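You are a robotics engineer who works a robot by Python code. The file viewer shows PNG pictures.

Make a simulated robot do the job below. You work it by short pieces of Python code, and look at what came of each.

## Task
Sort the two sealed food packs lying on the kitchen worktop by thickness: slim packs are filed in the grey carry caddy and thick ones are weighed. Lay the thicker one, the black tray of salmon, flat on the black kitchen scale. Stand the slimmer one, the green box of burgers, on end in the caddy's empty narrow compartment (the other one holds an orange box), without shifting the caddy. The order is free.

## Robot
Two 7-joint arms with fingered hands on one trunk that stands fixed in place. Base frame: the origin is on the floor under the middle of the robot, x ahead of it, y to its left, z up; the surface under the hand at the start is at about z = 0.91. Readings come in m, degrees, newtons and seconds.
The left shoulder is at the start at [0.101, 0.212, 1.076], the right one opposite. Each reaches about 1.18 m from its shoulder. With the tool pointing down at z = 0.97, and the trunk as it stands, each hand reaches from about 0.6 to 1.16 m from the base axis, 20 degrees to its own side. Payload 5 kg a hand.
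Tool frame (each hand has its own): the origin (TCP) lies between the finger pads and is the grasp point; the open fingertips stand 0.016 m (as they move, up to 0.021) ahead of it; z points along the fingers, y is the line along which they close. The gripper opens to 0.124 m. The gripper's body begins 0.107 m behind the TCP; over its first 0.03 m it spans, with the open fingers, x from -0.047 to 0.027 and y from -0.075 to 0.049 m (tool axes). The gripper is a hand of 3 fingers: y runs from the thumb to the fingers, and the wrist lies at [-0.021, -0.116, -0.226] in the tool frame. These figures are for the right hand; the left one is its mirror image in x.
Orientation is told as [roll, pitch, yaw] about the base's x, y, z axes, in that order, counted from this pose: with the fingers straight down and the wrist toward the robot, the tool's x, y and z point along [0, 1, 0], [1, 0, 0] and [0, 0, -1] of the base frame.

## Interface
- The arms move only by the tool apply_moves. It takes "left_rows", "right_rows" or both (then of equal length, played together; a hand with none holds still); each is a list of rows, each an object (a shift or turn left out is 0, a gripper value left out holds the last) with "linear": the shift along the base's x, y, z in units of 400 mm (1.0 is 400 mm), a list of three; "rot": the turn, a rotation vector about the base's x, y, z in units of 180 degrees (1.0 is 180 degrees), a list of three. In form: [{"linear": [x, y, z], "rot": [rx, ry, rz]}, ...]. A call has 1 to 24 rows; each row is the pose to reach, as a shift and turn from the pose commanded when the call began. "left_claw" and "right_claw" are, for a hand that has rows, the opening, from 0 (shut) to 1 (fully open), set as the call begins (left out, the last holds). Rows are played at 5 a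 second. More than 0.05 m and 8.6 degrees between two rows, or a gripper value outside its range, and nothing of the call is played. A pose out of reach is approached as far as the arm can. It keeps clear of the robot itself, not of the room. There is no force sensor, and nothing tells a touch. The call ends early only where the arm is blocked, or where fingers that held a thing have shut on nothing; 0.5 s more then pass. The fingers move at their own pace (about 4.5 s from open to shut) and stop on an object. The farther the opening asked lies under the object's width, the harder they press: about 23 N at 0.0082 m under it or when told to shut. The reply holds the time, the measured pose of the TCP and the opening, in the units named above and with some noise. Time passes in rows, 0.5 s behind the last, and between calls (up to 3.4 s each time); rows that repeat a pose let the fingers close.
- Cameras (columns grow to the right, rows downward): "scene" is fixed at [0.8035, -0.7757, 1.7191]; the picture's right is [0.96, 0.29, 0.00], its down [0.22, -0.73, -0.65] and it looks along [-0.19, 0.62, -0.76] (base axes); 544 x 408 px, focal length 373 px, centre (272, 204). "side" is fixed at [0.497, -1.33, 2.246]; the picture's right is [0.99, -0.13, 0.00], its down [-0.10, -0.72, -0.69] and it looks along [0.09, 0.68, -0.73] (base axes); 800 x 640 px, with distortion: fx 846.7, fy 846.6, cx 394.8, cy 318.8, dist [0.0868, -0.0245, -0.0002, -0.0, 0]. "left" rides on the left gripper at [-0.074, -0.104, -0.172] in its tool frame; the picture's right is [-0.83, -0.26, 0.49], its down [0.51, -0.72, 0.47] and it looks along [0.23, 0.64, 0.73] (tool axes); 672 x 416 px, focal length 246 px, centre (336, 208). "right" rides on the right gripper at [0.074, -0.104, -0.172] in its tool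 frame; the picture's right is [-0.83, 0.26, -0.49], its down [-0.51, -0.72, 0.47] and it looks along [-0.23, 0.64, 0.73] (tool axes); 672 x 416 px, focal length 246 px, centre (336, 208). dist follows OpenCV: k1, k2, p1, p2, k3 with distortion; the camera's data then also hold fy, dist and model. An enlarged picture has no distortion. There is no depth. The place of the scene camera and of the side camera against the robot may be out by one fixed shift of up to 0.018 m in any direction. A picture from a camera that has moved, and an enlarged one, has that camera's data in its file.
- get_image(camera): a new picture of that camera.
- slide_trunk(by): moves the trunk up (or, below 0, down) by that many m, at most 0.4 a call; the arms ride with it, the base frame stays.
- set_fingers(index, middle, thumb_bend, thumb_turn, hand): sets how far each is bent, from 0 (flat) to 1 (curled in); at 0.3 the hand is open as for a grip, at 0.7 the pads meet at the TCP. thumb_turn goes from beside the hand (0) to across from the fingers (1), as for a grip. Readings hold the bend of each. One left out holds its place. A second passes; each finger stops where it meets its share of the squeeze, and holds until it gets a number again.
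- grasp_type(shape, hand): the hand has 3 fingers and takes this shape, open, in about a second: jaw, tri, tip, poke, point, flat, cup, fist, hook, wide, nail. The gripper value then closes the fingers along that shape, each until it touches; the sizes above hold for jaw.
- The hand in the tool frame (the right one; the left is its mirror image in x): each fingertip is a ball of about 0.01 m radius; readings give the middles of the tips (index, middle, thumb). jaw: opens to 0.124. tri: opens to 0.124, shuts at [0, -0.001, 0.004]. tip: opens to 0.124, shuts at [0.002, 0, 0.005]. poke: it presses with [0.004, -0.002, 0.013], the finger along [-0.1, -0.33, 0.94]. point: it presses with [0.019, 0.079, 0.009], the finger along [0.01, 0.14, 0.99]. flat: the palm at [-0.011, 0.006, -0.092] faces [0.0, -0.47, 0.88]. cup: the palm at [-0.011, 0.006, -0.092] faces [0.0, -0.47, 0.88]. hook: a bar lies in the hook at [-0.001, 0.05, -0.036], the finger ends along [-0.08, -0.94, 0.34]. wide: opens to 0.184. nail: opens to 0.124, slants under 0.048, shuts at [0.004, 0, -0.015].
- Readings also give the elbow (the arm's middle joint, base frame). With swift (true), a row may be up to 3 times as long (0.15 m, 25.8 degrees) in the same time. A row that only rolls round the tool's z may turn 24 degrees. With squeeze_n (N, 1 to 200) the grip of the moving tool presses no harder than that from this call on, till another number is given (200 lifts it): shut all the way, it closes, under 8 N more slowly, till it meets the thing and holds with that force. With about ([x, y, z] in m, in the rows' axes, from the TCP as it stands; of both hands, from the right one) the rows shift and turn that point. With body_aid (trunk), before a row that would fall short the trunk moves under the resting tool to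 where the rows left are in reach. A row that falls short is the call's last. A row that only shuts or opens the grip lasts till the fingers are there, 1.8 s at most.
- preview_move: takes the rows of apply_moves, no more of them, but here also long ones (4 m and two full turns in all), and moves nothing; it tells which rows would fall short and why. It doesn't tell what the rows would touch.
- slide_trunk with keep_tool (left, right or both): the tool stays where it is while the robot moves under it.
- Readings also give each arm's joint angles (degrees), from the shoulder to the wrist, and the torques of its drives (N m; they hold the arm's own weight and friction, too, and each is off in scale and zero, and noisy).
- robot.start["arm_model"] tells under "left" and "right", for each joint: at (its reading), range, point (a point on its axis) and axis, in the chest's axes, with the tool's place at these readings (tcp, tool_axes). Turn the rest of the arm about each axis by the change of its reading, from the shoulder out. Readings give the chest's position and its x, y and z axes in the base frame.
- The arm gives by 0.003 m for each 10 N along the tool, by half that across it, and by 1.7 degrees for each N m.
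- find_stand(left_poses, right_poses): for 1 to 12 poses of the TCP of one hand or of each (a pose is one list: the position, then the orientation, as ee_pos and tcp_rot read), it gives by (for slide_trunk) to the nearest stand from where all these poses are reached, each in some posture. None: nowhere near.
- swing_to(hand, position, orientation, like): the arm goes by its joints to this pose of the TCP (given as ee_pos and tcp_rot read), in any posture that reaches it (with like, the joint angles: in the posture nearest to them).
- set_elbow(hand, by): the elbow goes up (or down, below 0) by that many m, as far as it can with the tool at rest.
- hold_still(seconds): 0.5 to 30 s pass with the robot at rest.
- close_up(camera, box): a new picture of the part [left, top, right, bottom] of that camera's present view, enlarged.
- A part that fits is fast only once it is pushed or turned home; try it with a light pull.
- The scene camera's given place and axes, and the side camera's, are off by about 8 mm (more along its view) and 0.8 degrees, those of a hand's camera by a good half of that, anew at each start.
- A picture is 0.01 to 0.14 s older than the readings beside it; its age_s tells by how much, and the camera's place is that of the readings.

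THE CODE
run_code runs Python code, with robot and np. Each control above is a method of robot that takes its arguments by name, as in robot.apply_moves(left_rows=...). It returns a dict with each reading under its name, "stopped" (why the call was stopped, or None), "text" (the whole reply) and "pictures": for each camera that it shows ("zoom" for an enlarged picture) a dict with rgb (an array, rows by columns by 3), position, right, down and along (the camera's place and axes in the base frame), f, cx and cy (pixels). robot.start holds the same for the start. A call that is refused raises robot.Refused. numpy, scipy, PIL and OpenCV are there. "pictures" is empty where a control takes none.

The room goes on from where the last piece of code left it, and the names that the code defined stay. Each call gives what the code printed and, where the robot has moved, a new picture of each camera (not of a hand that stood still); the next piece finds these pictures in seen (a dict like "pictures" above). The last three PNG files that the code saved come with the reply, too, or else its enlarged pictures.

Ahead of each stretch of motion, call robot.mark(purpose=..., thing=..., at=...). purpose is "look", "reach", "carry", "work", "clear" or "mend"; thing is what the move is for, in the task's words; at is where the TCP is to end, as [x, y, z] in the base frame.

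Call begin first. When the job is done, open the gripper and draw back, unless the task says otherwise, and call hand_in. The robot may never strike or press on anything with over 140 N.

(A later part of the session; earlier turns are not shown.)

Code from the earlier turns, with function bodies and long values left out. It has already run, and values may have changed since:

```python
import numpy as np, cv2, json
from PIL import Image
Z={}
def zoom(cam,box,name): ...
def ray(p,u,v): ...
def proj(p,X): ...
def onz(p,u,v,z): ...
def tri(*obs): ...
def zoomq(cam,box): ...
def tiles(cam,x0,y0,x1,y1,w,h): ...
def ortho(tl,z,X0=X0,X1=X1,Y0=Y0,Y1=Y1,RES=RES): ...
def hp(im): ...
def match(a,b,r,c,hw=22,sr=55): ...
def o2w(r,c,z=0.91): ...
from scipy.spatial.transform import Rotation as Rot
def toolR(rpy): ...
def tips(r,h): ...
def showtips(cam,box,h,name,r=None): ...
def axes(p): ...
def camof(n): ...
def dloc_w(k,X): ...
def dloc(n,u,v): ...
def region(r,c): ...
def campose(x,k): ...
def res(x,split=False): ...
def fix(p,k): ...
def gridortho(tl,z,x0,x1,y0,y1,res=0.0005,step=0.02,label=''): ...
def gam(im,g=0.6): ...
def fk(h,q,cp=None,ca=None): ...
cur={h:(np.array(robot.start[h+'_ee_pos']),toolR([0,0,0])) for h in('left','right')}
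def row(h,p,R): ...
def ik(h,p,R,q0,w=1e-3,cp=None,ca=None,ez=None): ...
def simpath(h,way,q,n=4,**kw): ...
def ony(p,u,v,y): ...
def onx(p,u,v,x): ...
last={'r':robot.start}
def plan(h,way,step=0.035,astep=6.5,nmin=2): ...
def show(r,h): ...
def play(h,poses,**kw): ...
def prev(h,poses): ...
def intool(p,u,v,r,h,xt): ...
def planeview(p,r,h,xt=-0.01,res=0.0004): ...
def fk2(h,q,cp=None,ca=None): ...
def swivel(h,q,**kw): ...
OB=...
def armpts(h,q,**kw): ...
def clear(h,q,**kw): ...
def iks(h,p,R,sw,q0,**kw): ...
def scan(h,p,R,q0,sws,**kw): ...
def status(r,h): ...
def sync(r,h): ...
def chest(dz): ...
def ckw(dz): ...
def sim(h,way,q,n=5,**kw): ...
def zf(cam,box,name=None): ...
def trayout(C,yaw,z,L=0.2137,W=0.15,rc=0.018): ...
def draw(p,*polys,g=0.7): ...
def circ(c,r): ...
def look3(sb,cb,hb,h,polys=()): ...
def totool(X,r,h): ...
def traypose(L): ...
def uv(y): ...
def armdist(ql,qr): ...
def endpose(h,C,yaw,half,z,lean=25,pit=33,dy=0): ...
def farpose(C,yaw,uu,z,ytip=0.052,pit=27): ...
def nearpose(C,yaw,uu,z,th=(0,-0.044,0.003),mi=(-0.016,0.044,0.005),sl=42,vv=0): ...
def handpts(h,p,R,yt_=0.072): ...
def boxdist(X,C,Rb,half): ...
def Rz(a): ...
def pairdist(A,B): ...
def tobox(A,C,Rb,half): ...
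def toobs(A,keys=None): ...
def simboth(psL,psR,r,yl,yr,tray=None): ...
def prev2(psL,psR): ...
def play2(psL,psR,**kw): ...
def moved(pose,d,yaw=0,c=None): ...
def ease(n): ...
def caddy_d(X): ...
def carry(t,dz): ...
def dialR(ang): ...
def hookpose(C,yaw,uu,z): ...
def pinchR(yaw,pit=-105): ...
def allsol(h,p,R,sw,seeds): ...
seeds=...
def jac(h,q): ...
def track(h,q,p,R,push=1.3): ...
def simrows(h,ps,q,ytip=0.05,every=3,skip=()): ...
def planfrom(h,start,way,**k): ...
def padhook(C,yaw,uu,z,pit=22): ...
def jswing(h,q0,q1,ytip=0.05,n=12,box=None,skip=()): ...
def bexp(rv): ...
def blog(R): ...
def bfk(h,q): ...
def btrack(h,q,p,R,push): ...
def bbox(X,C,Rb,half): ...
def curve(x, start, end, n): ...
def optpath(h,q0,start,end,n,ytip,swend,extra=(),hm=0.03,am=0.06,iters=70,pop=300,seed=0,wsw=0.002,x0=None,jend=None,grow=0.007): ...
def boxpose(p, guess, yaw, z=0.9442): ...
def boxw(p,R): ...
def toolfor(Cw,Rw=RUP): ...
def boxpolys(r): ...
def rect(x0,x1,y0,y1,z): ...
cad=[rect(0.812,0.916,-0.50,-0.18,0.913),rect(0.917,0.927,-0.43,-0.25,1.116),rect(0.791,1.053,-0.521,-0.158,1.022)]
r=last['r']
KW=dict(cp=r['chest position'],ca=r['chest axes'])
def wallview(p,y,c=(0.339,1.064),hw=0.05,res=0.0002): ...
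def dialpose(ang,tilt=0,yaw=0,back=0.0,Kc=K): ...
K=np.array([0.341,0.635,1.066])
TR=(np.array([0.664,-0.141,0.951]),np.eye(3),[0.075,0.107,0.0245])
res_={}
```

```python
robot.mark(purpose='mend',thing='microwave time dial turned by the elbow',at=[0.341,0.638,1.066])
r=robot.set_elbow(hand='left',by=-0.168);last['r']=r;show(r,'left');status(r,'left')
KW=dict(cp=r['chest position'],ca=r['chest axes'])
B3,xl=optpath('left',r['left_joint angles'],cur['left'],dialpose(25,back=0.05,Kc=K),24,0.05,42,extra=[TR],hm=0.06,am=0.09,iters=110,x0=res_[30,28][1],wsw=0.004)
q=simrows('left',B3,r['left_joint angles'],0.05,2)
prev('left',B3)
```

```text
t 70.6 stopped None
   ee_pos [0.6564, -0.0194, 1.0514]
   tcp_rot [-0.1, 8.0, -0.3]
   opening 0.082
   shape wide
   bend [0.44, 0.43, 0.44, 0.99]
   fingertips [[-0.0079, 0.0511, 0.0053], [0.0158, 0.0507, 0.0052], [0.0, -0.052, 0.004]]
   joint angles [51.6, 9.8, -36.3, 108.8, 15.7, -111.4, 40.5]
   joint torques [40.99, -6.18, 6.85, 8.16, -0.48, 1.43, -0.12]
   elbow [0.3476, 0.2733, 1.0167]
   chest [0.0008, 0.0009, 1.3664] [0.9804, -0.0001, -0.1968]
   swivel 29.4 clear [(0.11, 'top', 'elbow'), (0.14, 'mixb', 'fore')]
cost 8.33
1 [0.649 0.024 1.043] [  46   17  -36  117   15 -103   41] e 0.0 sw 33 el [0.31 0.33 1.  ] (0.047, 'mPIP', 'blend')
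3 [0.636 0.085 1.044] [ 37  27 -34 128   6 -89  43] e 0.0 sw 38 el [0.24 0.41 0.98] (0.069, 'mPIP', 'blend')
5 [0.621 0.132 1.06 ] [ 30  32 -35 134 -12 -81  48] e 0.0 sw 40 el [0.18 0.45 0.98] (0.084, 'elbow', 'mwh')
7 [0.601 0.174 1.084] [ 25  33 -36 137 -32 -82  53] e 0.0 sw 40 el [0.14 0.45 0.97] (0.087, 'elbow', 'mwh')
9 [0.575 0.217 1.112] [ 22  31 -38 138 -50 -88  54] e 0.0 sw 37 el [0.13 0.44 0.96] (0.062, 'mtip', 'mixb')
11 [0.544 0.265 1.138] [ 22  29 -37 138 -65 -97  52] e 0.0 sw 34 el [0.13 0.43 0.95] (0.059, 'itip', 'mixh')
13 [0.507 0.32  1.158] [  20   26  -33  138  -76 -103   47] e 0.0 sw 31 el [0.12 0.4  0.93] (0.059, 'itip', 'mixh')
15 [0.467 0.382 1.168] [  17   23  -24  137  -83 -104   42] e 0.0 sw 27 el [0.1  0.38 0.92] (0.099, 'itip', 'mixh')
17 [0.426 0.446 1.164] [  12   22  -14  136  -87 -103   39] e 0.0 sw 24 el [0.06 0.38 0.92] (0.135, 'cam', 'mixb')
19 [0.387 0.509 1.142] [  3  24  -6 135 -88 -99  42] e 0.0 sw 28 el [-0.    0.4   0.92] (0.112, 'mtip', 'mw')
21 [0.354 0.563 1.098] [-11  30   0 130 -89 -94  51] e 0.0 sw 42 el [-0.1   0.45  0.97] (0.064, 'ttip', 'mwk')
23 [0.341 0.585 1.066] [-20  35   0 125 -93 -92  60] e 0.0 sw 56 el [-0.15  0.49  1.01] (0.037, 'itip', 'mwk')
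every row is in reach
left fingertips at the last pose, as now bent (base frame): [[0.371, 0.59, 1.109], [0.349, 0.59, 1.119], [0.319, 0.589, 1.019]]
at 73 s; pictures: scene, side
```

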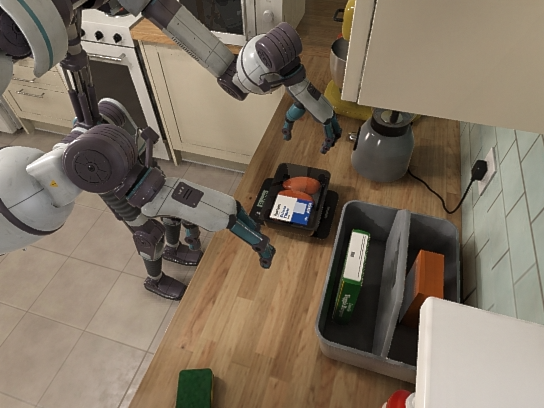

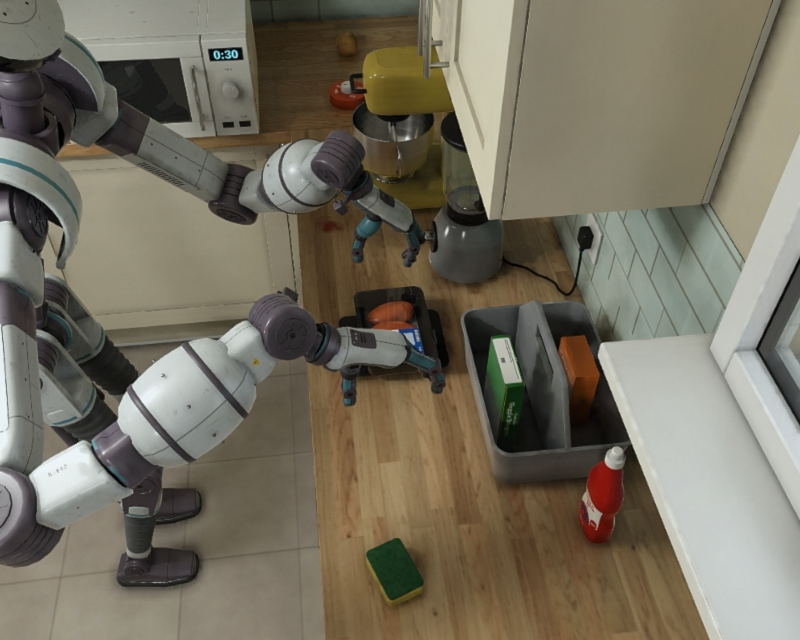

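```python
r=play('left',B3[:12],left_claw=0.34);status(r,'left')
if r['stopped'] is None and r['left_elbow'][1]<0.455:
    r=play('left',B3[12:]);status(r,'left')
def dialcirc(Kc,rad,dy=0): t=np.linspace(0,2*np.pi,36);return np.array(Kc)+[0,dy,0]+rad*np.stack([np.cos(t),0*t,np.sin(t)],1)
look3([165,30,305,142],[215,0,325,82],[230,130,430,350],'left',[dialcirc(K,0.019),dialcirc(K,0.0215,0.021)]);
```

```text
t 77.8 stopped None
   ee_pos [0.544, 0.2654, 1.1376]
   tcp_rot [7.4, -57.4, 36.9]
   opening 0.0625
   shape wide
   bend [0.5, 0.5, 0.5, 1.0]
   fingertips [[-0.0083, 0.0406, 0.0052], [0.0159, 0.0415, 0.0049], [0.0005, -0.0417, 0.0039]]
   joint angles [21.6, 28.7, -36.8, 138.2, -64.4, -96.4, 51.7]
   joint torques [22.15, 4.11, 5.67, 9.61, -1.47, 1.53, -0.07]
   elbow [0.1236, 0.4229, 0.9434]
   chest [0.001, 0.0005, 1.3663] [0.9804, 0.0, -0.1971]
   rows 12 cmd [0.544  0.2653 1.1376]
   swivel 34.1 clear [(0.126, 'ltop', 'elbow'), (0.135, 'mwh', 'elbow')]
t 80.7 stopped None
   ee_pos [0.3408, 0.5857, 1.0672]
   tcp_rot [90.7, -64.7, -0.9]
   opening 0.0625
   shape wide
   bend [0.5, 0.5, 0.5, 1.0]
   fingertips [[-0.0083, 0.0406, 0.0052], [0.0159, 0.0415, 0.0049], [0.0005, -0.0417, 0.0039]]
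   joint angles [-19.8, 32.3, 2.3, 125.2, -94.7, -88.1, 59.9]
   joint torques [4.15, 11.64, 7.18, 12.14, -1.42, 0.43, -0.07]
   elbow [-0.1586, 0.4704, 0.9961]
   chest [0.0009, 0.0005, 1.3662] [0.9803, 0.0, -0.1975]
   rows 12 cmd [0.341 0.585 1.066]
   swivel 53.0 clear [(0.105, 'ltop', 'elbow'), (0.109, 'mw', 'elbow')]
at 82 s; pictures: scene, left, side, a.png, b.png, c.png
```

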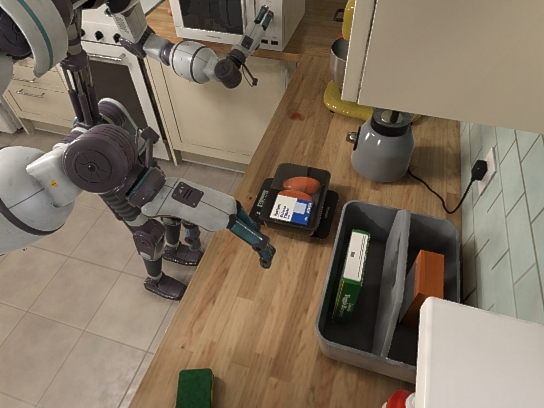

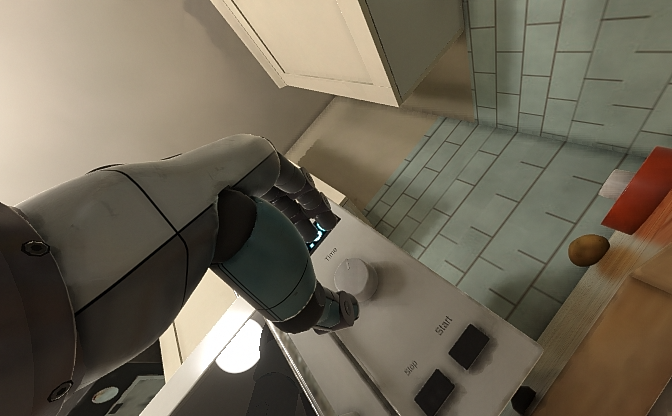

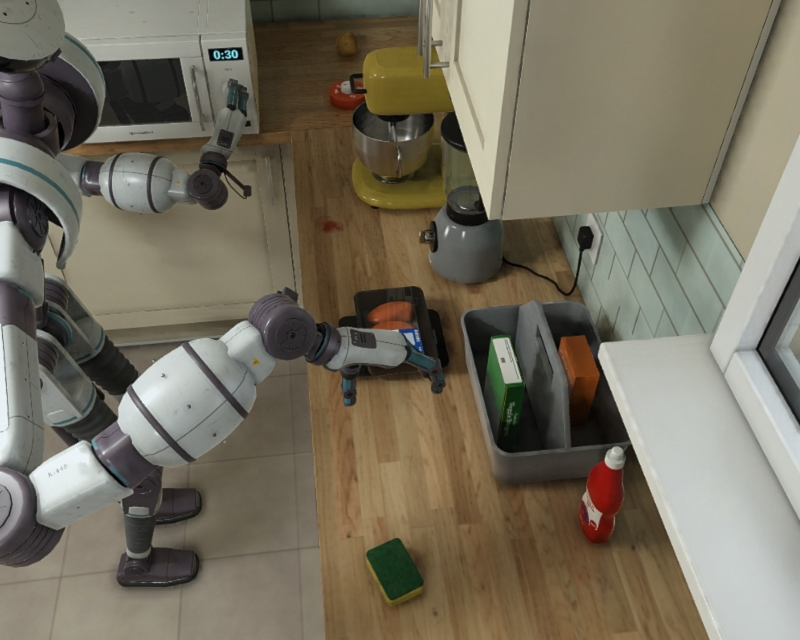

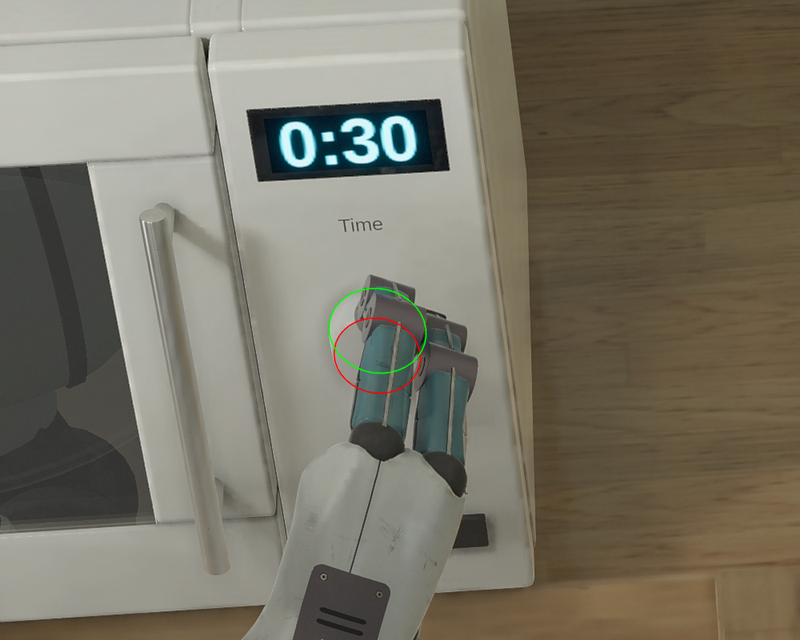

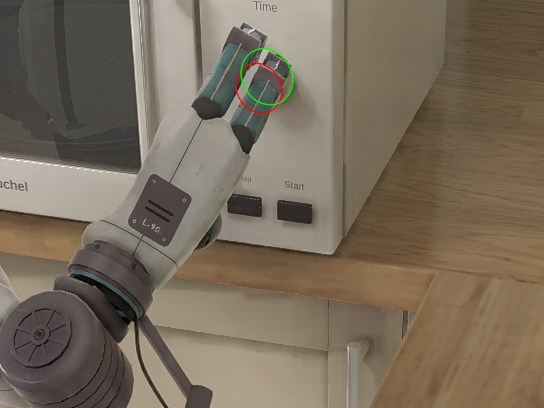

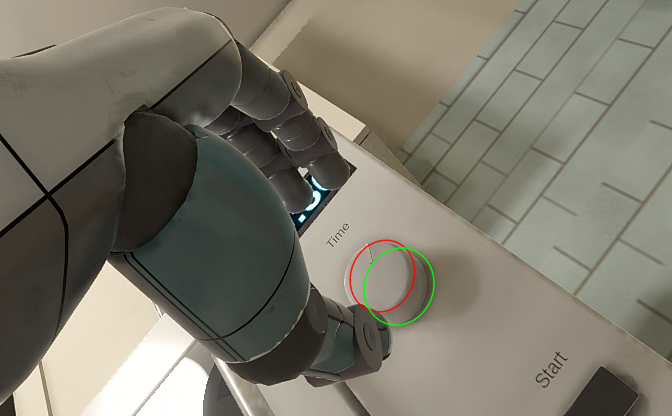

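```python
Z['l_d1']=Z['c']
p=zf('left',[295,238,407,307],'l_d2');Image.fromarray(cv2.resize(draw(p,dialcirc(K,0.019),g=1.0),None,fx=2,fy=2,interpolation=cv2.INTER_CUBIC)).save('a.png')
print('Time',tri(('s_mw2',350,238),('c_mw2',261,8.5),('l_d1',338,235)))
print('Start',tri(('b',294,185.5),('l_d1',552,371)))
print('face',tri(('s_mw2',367.5,374),('c_mw2',253.5,106),('l_d1',377,278)))
```

```text
Time (array([0.3399, 0.6548, 1.1193]), [0.0006548714531309575, 0.0012643581493819687, 0.0018057912081918702])
Start (array([0.3613, 0.6568, 0.9814]), [0.001263916342304257, 0.0012639163423043523])
face (array([0.3401, 0.6352, 1.0666]), [0.0010158998000729226, 0.0009593933490156461, 0.0019418968909149599])
at 84 s; pictures: a.png
```

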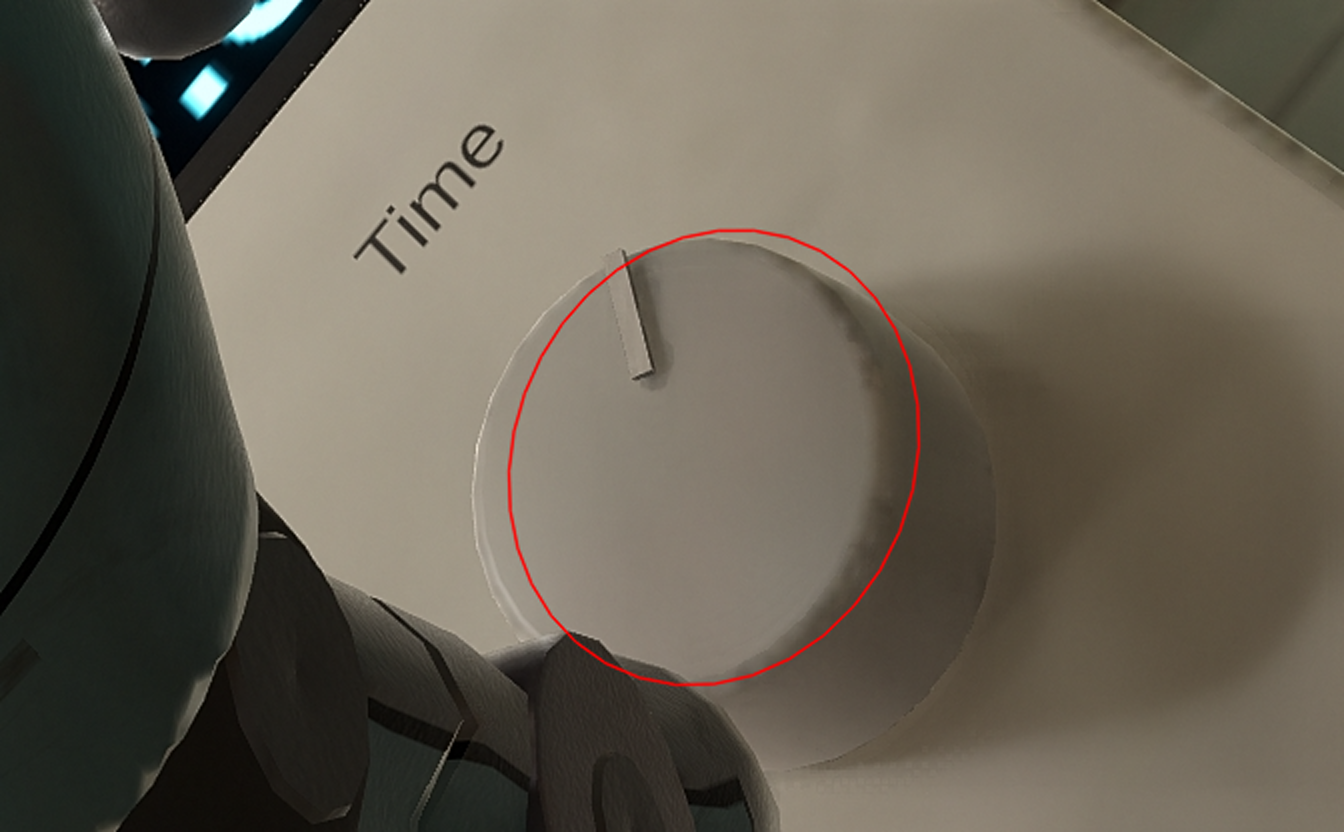

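```python
K=np.array([0.3395,0.6345,1.0667])
bias=np.array(r['left_ee_pos'])-cur['left'][0];RL=cur['left'][1]
Kc=K+[0,0.002,0]-bias
tg=(Kc-0.002*RL[:,0],RL)
robot.mark(purpose='mend',thing='microwave time dial turned by the elbow',at=[float(a) for a in tg[0]])
r=play('left',plan('left',[tg],step=0.016))
if r['stopped'] is None:
    r=play('left',[tg]*4,left_claw=0.0,squeeze_n=10)
look3([165,30,305,142],[215,0,325,82],[230,130,430,350],'left');
```

```text
t 85.5 stopped None
   ee_pos [0.3418, 0.6368, 1.0654]
   tcp_rot [90.1, -64.7, -0.2]
   opening 0.0625
   shape wide
   bend [0.5, 0.5, 0.5, 1.0]
   fingertips [[-0.0083, 0.0406, 0.0052], [0.0159, 0.0415, 0.0049], [0.0005, -0.0417, 0.0039]]
   joint angles [-21.4, 34.7, 7.4, 122.5, -90.3, -86.4, 63.9]
   joint torques [2.84, 13.75, 7.89, 10.83, -1.41, 0.32, -0.08]
   elbow [-0.1611, 0.4897, 1.0113]
   chest [0.0008, 0.0001, 1.3635] [0.9799, 0.0, -0.1994]
   rows 5 cmd [0.3415 0.6358 1.0647]
t 88.0 stopped None
   ee_pos [0.3419, 0.6365, 1.0655]
   tcp_rot [90.1, -64.7, -0.2]
   opening 0.0315
   shape wide
   bend [0.6, 0.6, 0.58, 1.0]
   fingertips [[-0.0087, 0.0239, 0.0048], [0.0156, 0.024, 0.0049], [0.0, -0.0291, 0.0035]]
   joint angles [-21.4, 34.7, 7.4, 122.5, -90.3, -86.4, 63.9]
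   joint torques [2.28, 14.09, 7.67, 10.09, -1.2, 0.08, -0.02]
   elbow [-0.1611, 0.4897, 1.0113]
   chest [0.0008, 0.0, 1.3635] [0.9799, 0.0, -0.1993]
   rows 4 cmd [0.3415 0.6358 1.0647]
at 89 s; pictures: scene, left, side, a.png, b.png, c.png
```

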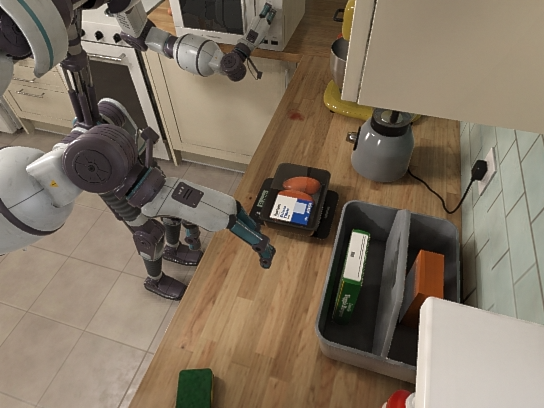

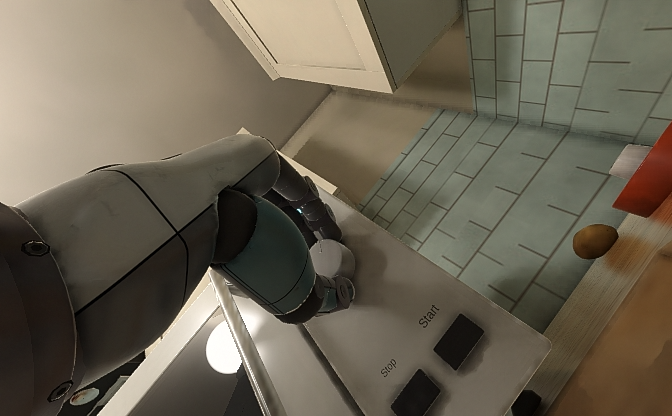

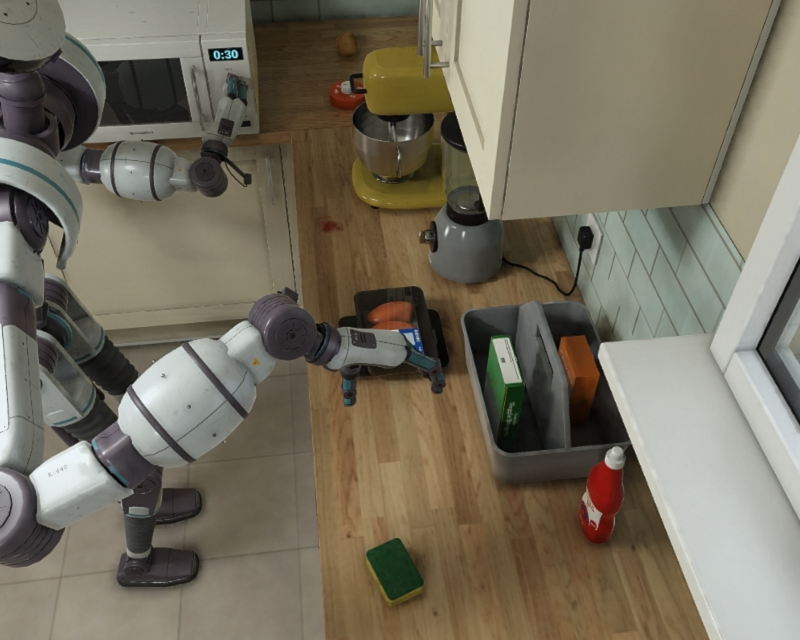

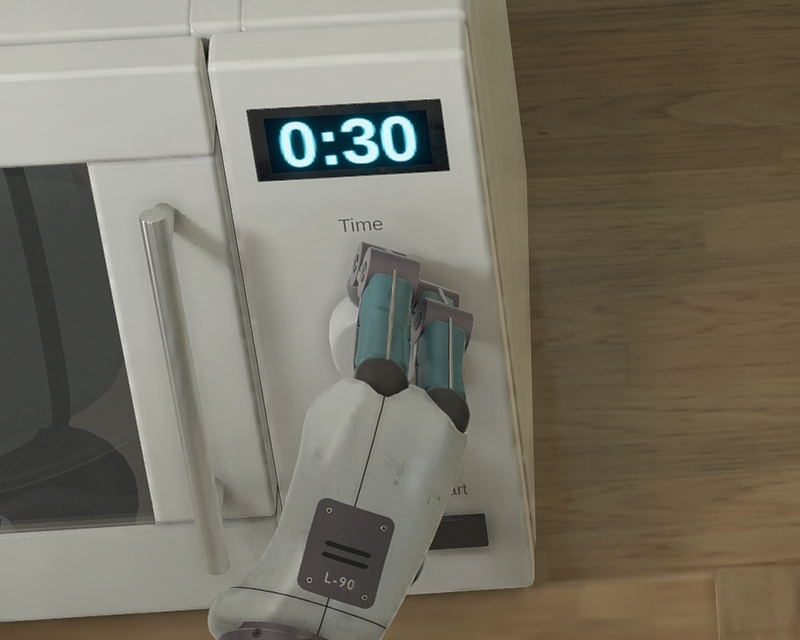

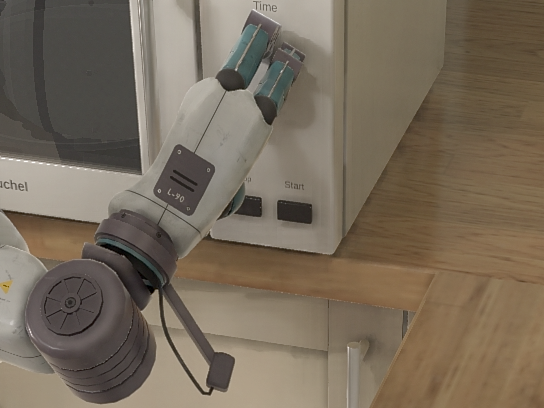

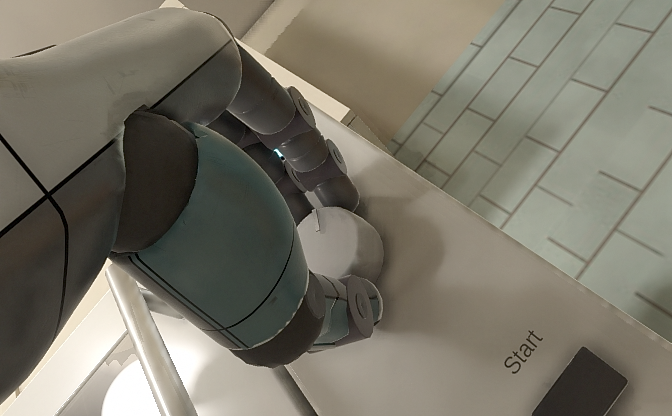

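```python
pL,RL=cur['left'];ax=pL+RL@np.array([0.0025,-0.001,0])
ps=[]
for t in ease(7):
    M=Rot.from_euler('y',-30*t,degrees=True).as_matrix();ps.append((ax+M@(pL-ax),M@RL))
simrows('left',ps,r['left_joint angles'],0.027,4,skip=('mwk','mw'))
r=play('left',ps)
look3([165,30,305,142],None,[230,130,430,350],'left');
p=zf('left',[275,220,387,289],'l_d3');Image.fromarray(wallview(p,0.634,(0.3395,1.0667))).save('b.png')
```

```text
3 [0.341 0.636 1.065] [-16  31   6 118 -96 -93  79] e 0.0 sw 52 el [-0.13  0.46  0.98] (0.052, 'mDIP', 'mwh')
6 [0.341 0.636 1.066] [-12  29   6 115 -99 -97  88] e 0.0 sw 46 el [-0.11  0.44  0.96] (0.043, 'mDIP', 'mwh')
t 93.1 stopped None
   ee_pos [0.3428, 0.6365, 1.0673]
   tcp_rot [-93.3, -85.1, -176.7]
   opening 0.031
   shape wide
   bend [0.6, 0.6, 0.59, 1.0]
   fingertips [[-0.008, 0.0253, 0.0046], [0.0152, 0.0249, 0.0045], [-0.0015, -0.0286, 0.0038]]
   joint angles [-11.9, 29.1, 6.3, 115.3, -98.6, -97.4, 88.1]
   joint torques [6.39, 13.24, 6.52, 9.93, -0.75, 0.23, -0.18]
   elbow [-0.1098, 0.4496, 0.9662]
   chest [0.0002, -0.0009, 1.3654] [0.9805, 0.0, -0.1964]
   rows 7 cmd [0.3412 0.6358 1.066 ]
at 94 s; pictures: scene, left, side, a.png, c.png, b.png
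```

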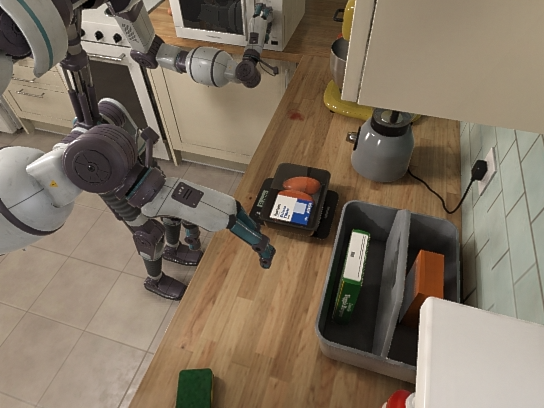

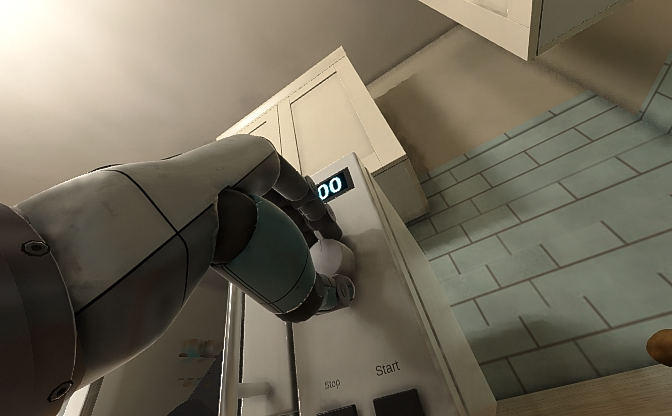

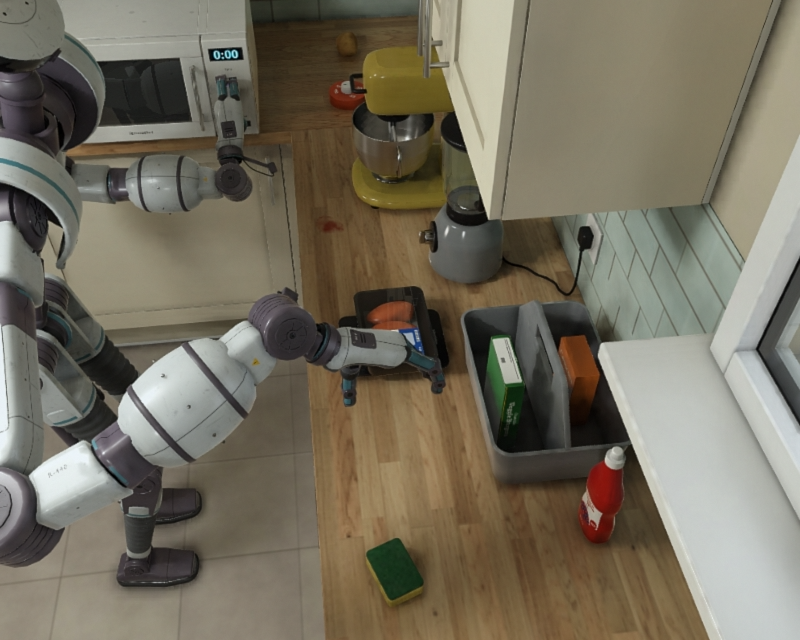

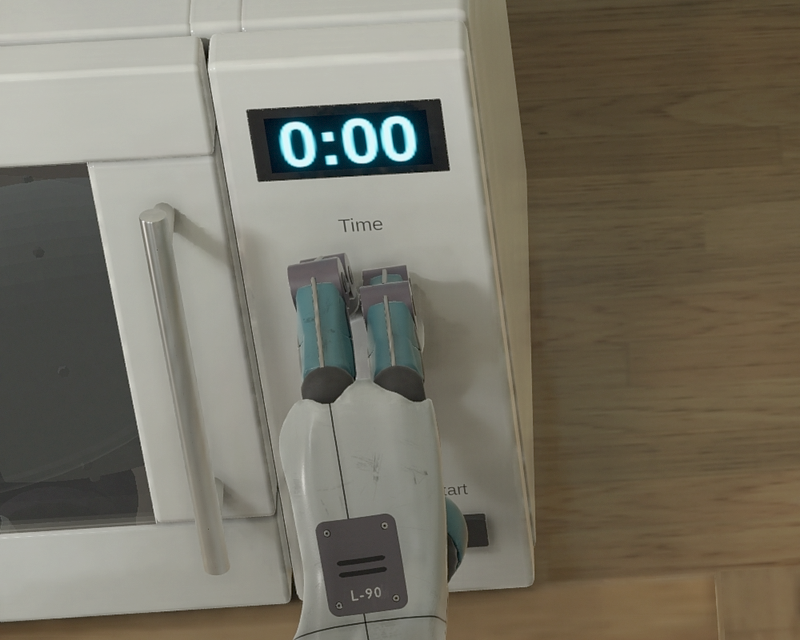

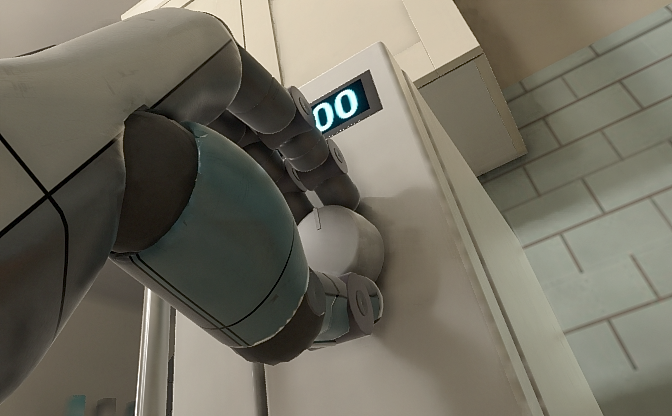

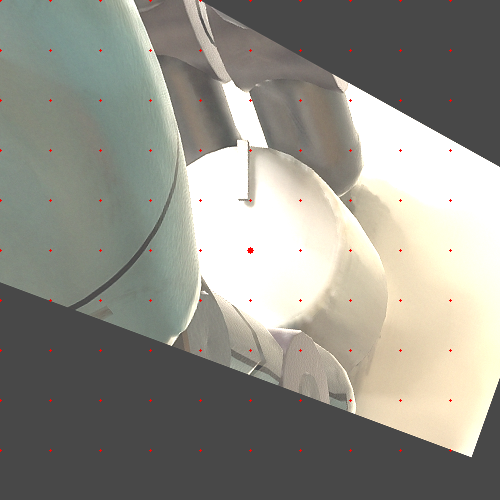

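```python
pL,RL=cur['left']
ps=[(pL,RL)]*4+plan('left',[(pL+[0,-0.04,0],RL),(pL+[-0.005,-0.12,0.01],RL)],step=0.02)
simrows('left',ps,r['left_joint angles'],0.06,4,skip=('mwk','mw'))
if prev('left',ps):
    robot.mark(purpose='clear',thing='microwave time dial',at=[float(a) for a in ps[-1][0]])
    r=play('left',ps,left_claw=0.67,squeeze_n=200);status(r,'left')
p=zf('side',[170,30,303,136],'a');Image.fromarray(p['rgb']).save('a.png')
s0=robot.start['pictures']['scene']['rgb'];s1=robot.get_image(camera='scene')['pictures']['scene']['rgb']
d0=robot.start['pictures']['side']['rgb'];d1=robot.get_image(camera='side')['pictures']['side']['rgb']
df=lambda a,b:np.clip(3*abs(a.astype(int)-b),0,255).astype(np.uint8)
Image.fromarray(np.hstack([cv2.resize(df(s0,s1),(853,640)),df(d0,d1)])).save('b.png')
p=zf('scene',[225,140,485,390],'c');Image.fromarray(cv2.resize(draw(p,cad[2],rect(0.553,0.771,-0.226,-0.058,0.9266)),None,fx=2,fy=2,interpolation=cv2.INTER_CUBIC)).save('c.png')
```

```text
3 [0.341 0.636 1.066] [-12  27   7 115 -99 -96  88] e 0.0 sw 45 el [-0.11  0.44  0.96] (0.04, 'mDIP', 'mwh')
7 [0.341 0.575 1.067] [ -11   23    3  118 -106  -97   84] e 0.0 sw 37 el [-0.11  0.4   0.94] (0.04, 'mDIP', 'mwh')
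11 [0.336 0.516 1.076] [ -10   18   -1  122 -112  -96   80] e 0.0 sw 28 el [-0.11  0.36  0.93] (0.056, 'cam', 'top')
every row is in reach
left fingertips at the last pose, as now bent (base frame): [[0.344, 0.521, 1.101], [0.319, 0.521, 1.1], [0.34, 0.52, 1.049]]
t 101.4 stopped None
   ee_pos [0.3378, 0.5168, 1.0778]
   tcp_rot [-92.0, -85.2, -178.0]
   opening 0.1245
   shape wide
   bend [0.31, 0.3, 0.33, 0.97]
   fingertips [[-0.0088, 0.0704, 0.0032], [0.0159, 0.0719, 0.0047], [-0.0005, -0.0724, 0.0017]]
   joint angles [-9.9, 19.4, -1.8, 121.8, -111.5, -96.9, 79.9]
   joint torques [7.68, 7.17, 3.67, 12.29, -1.34, 0.74, -0.04]
   elbow [-0.1082, 0.3692, 0.9306]
   chest [0.0004, -0.0009, 1.3654] [0.9804, 0.0, -0.1969]
   rows 12 cmd [0.3362 0.5158 1.076 ]
   swivel 29.0 clear [(0.096, 'top', 'wrist'), (0.181, 'ltop', 'elbow')]
at 103 s; pictures: scene, left, side, a.png, b.png, c.png
```

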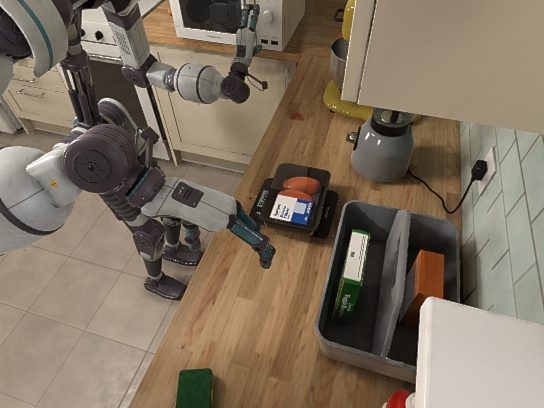

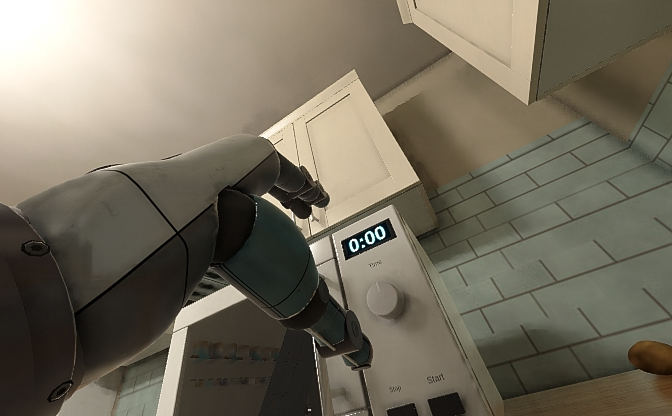

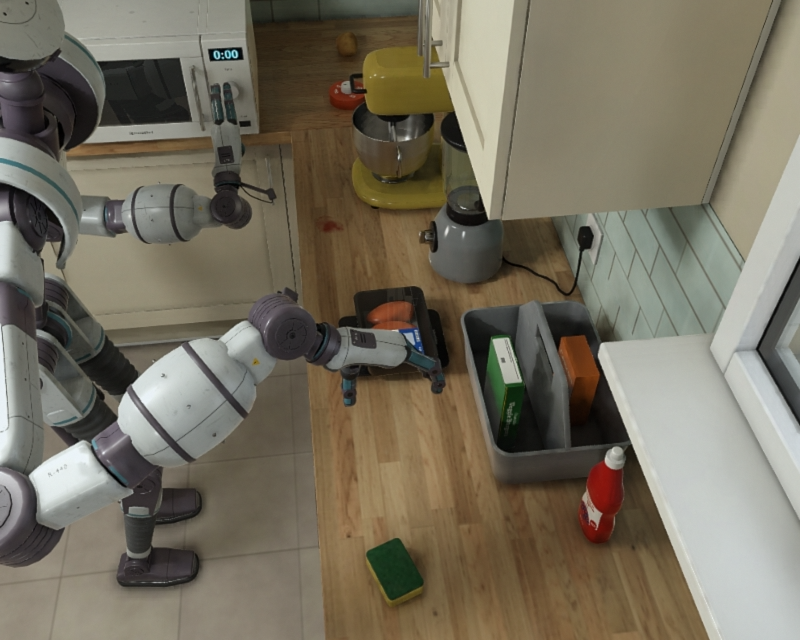

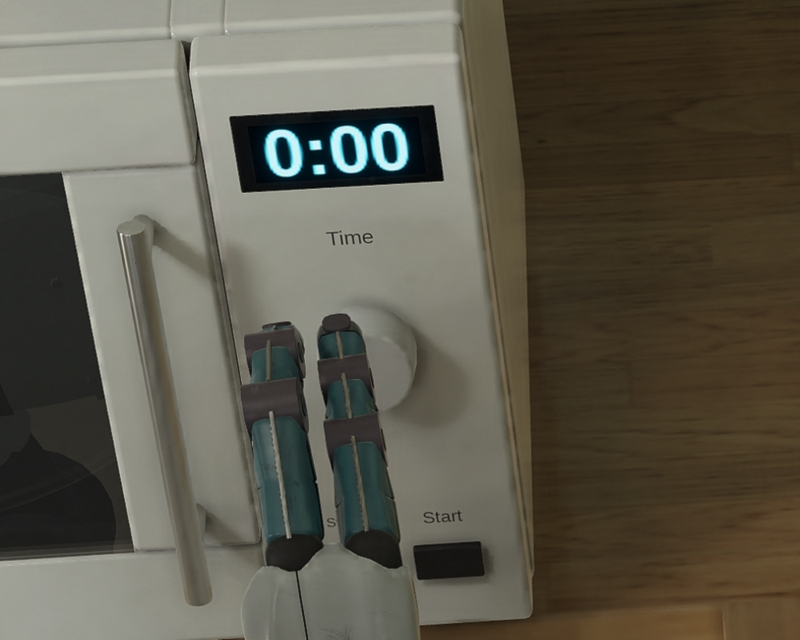

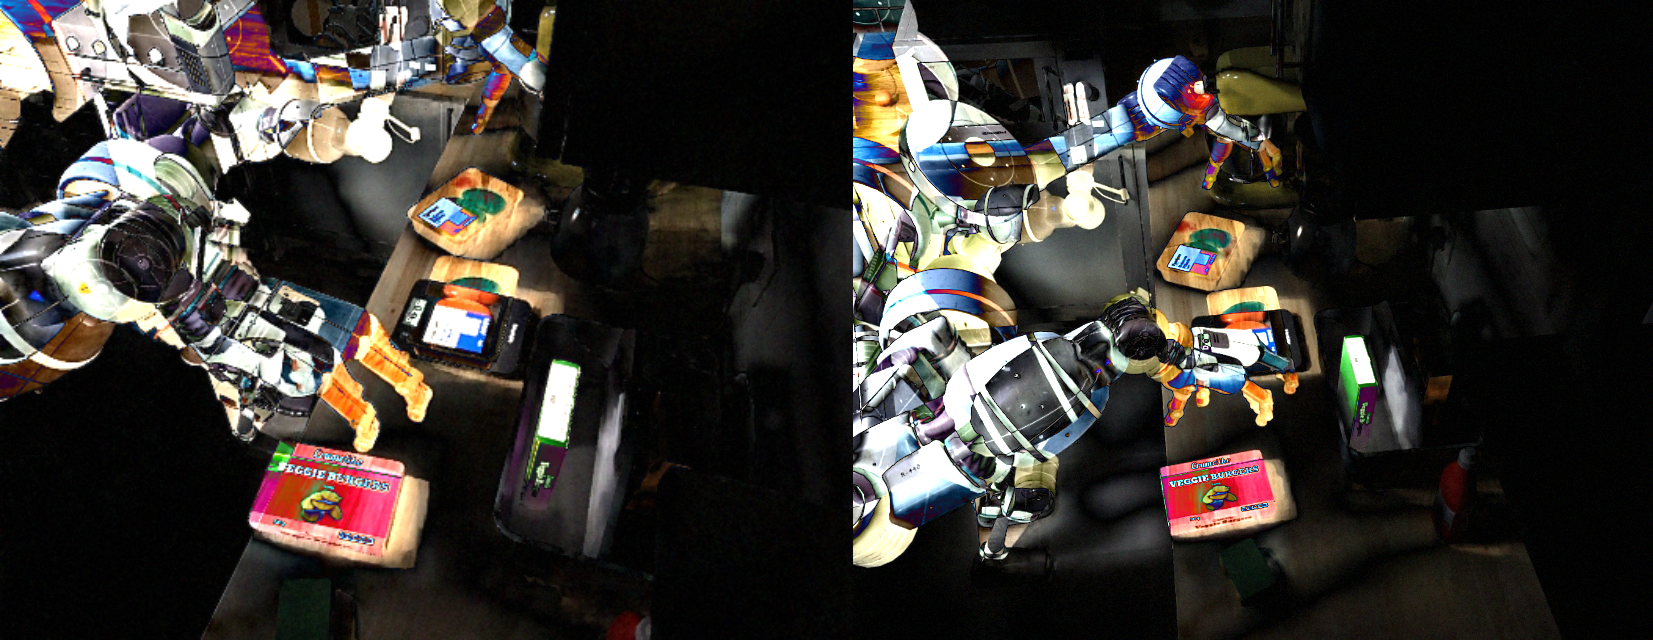

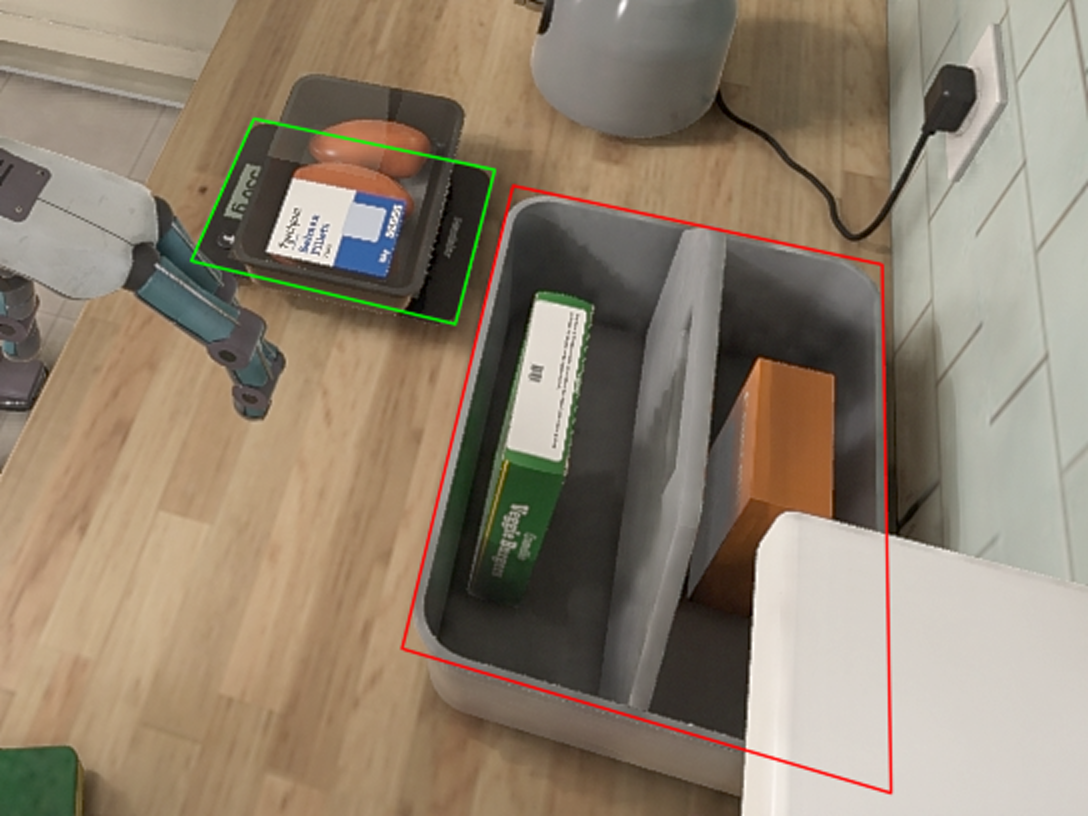

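Request:
hand_in()

```text
Handed in.
```

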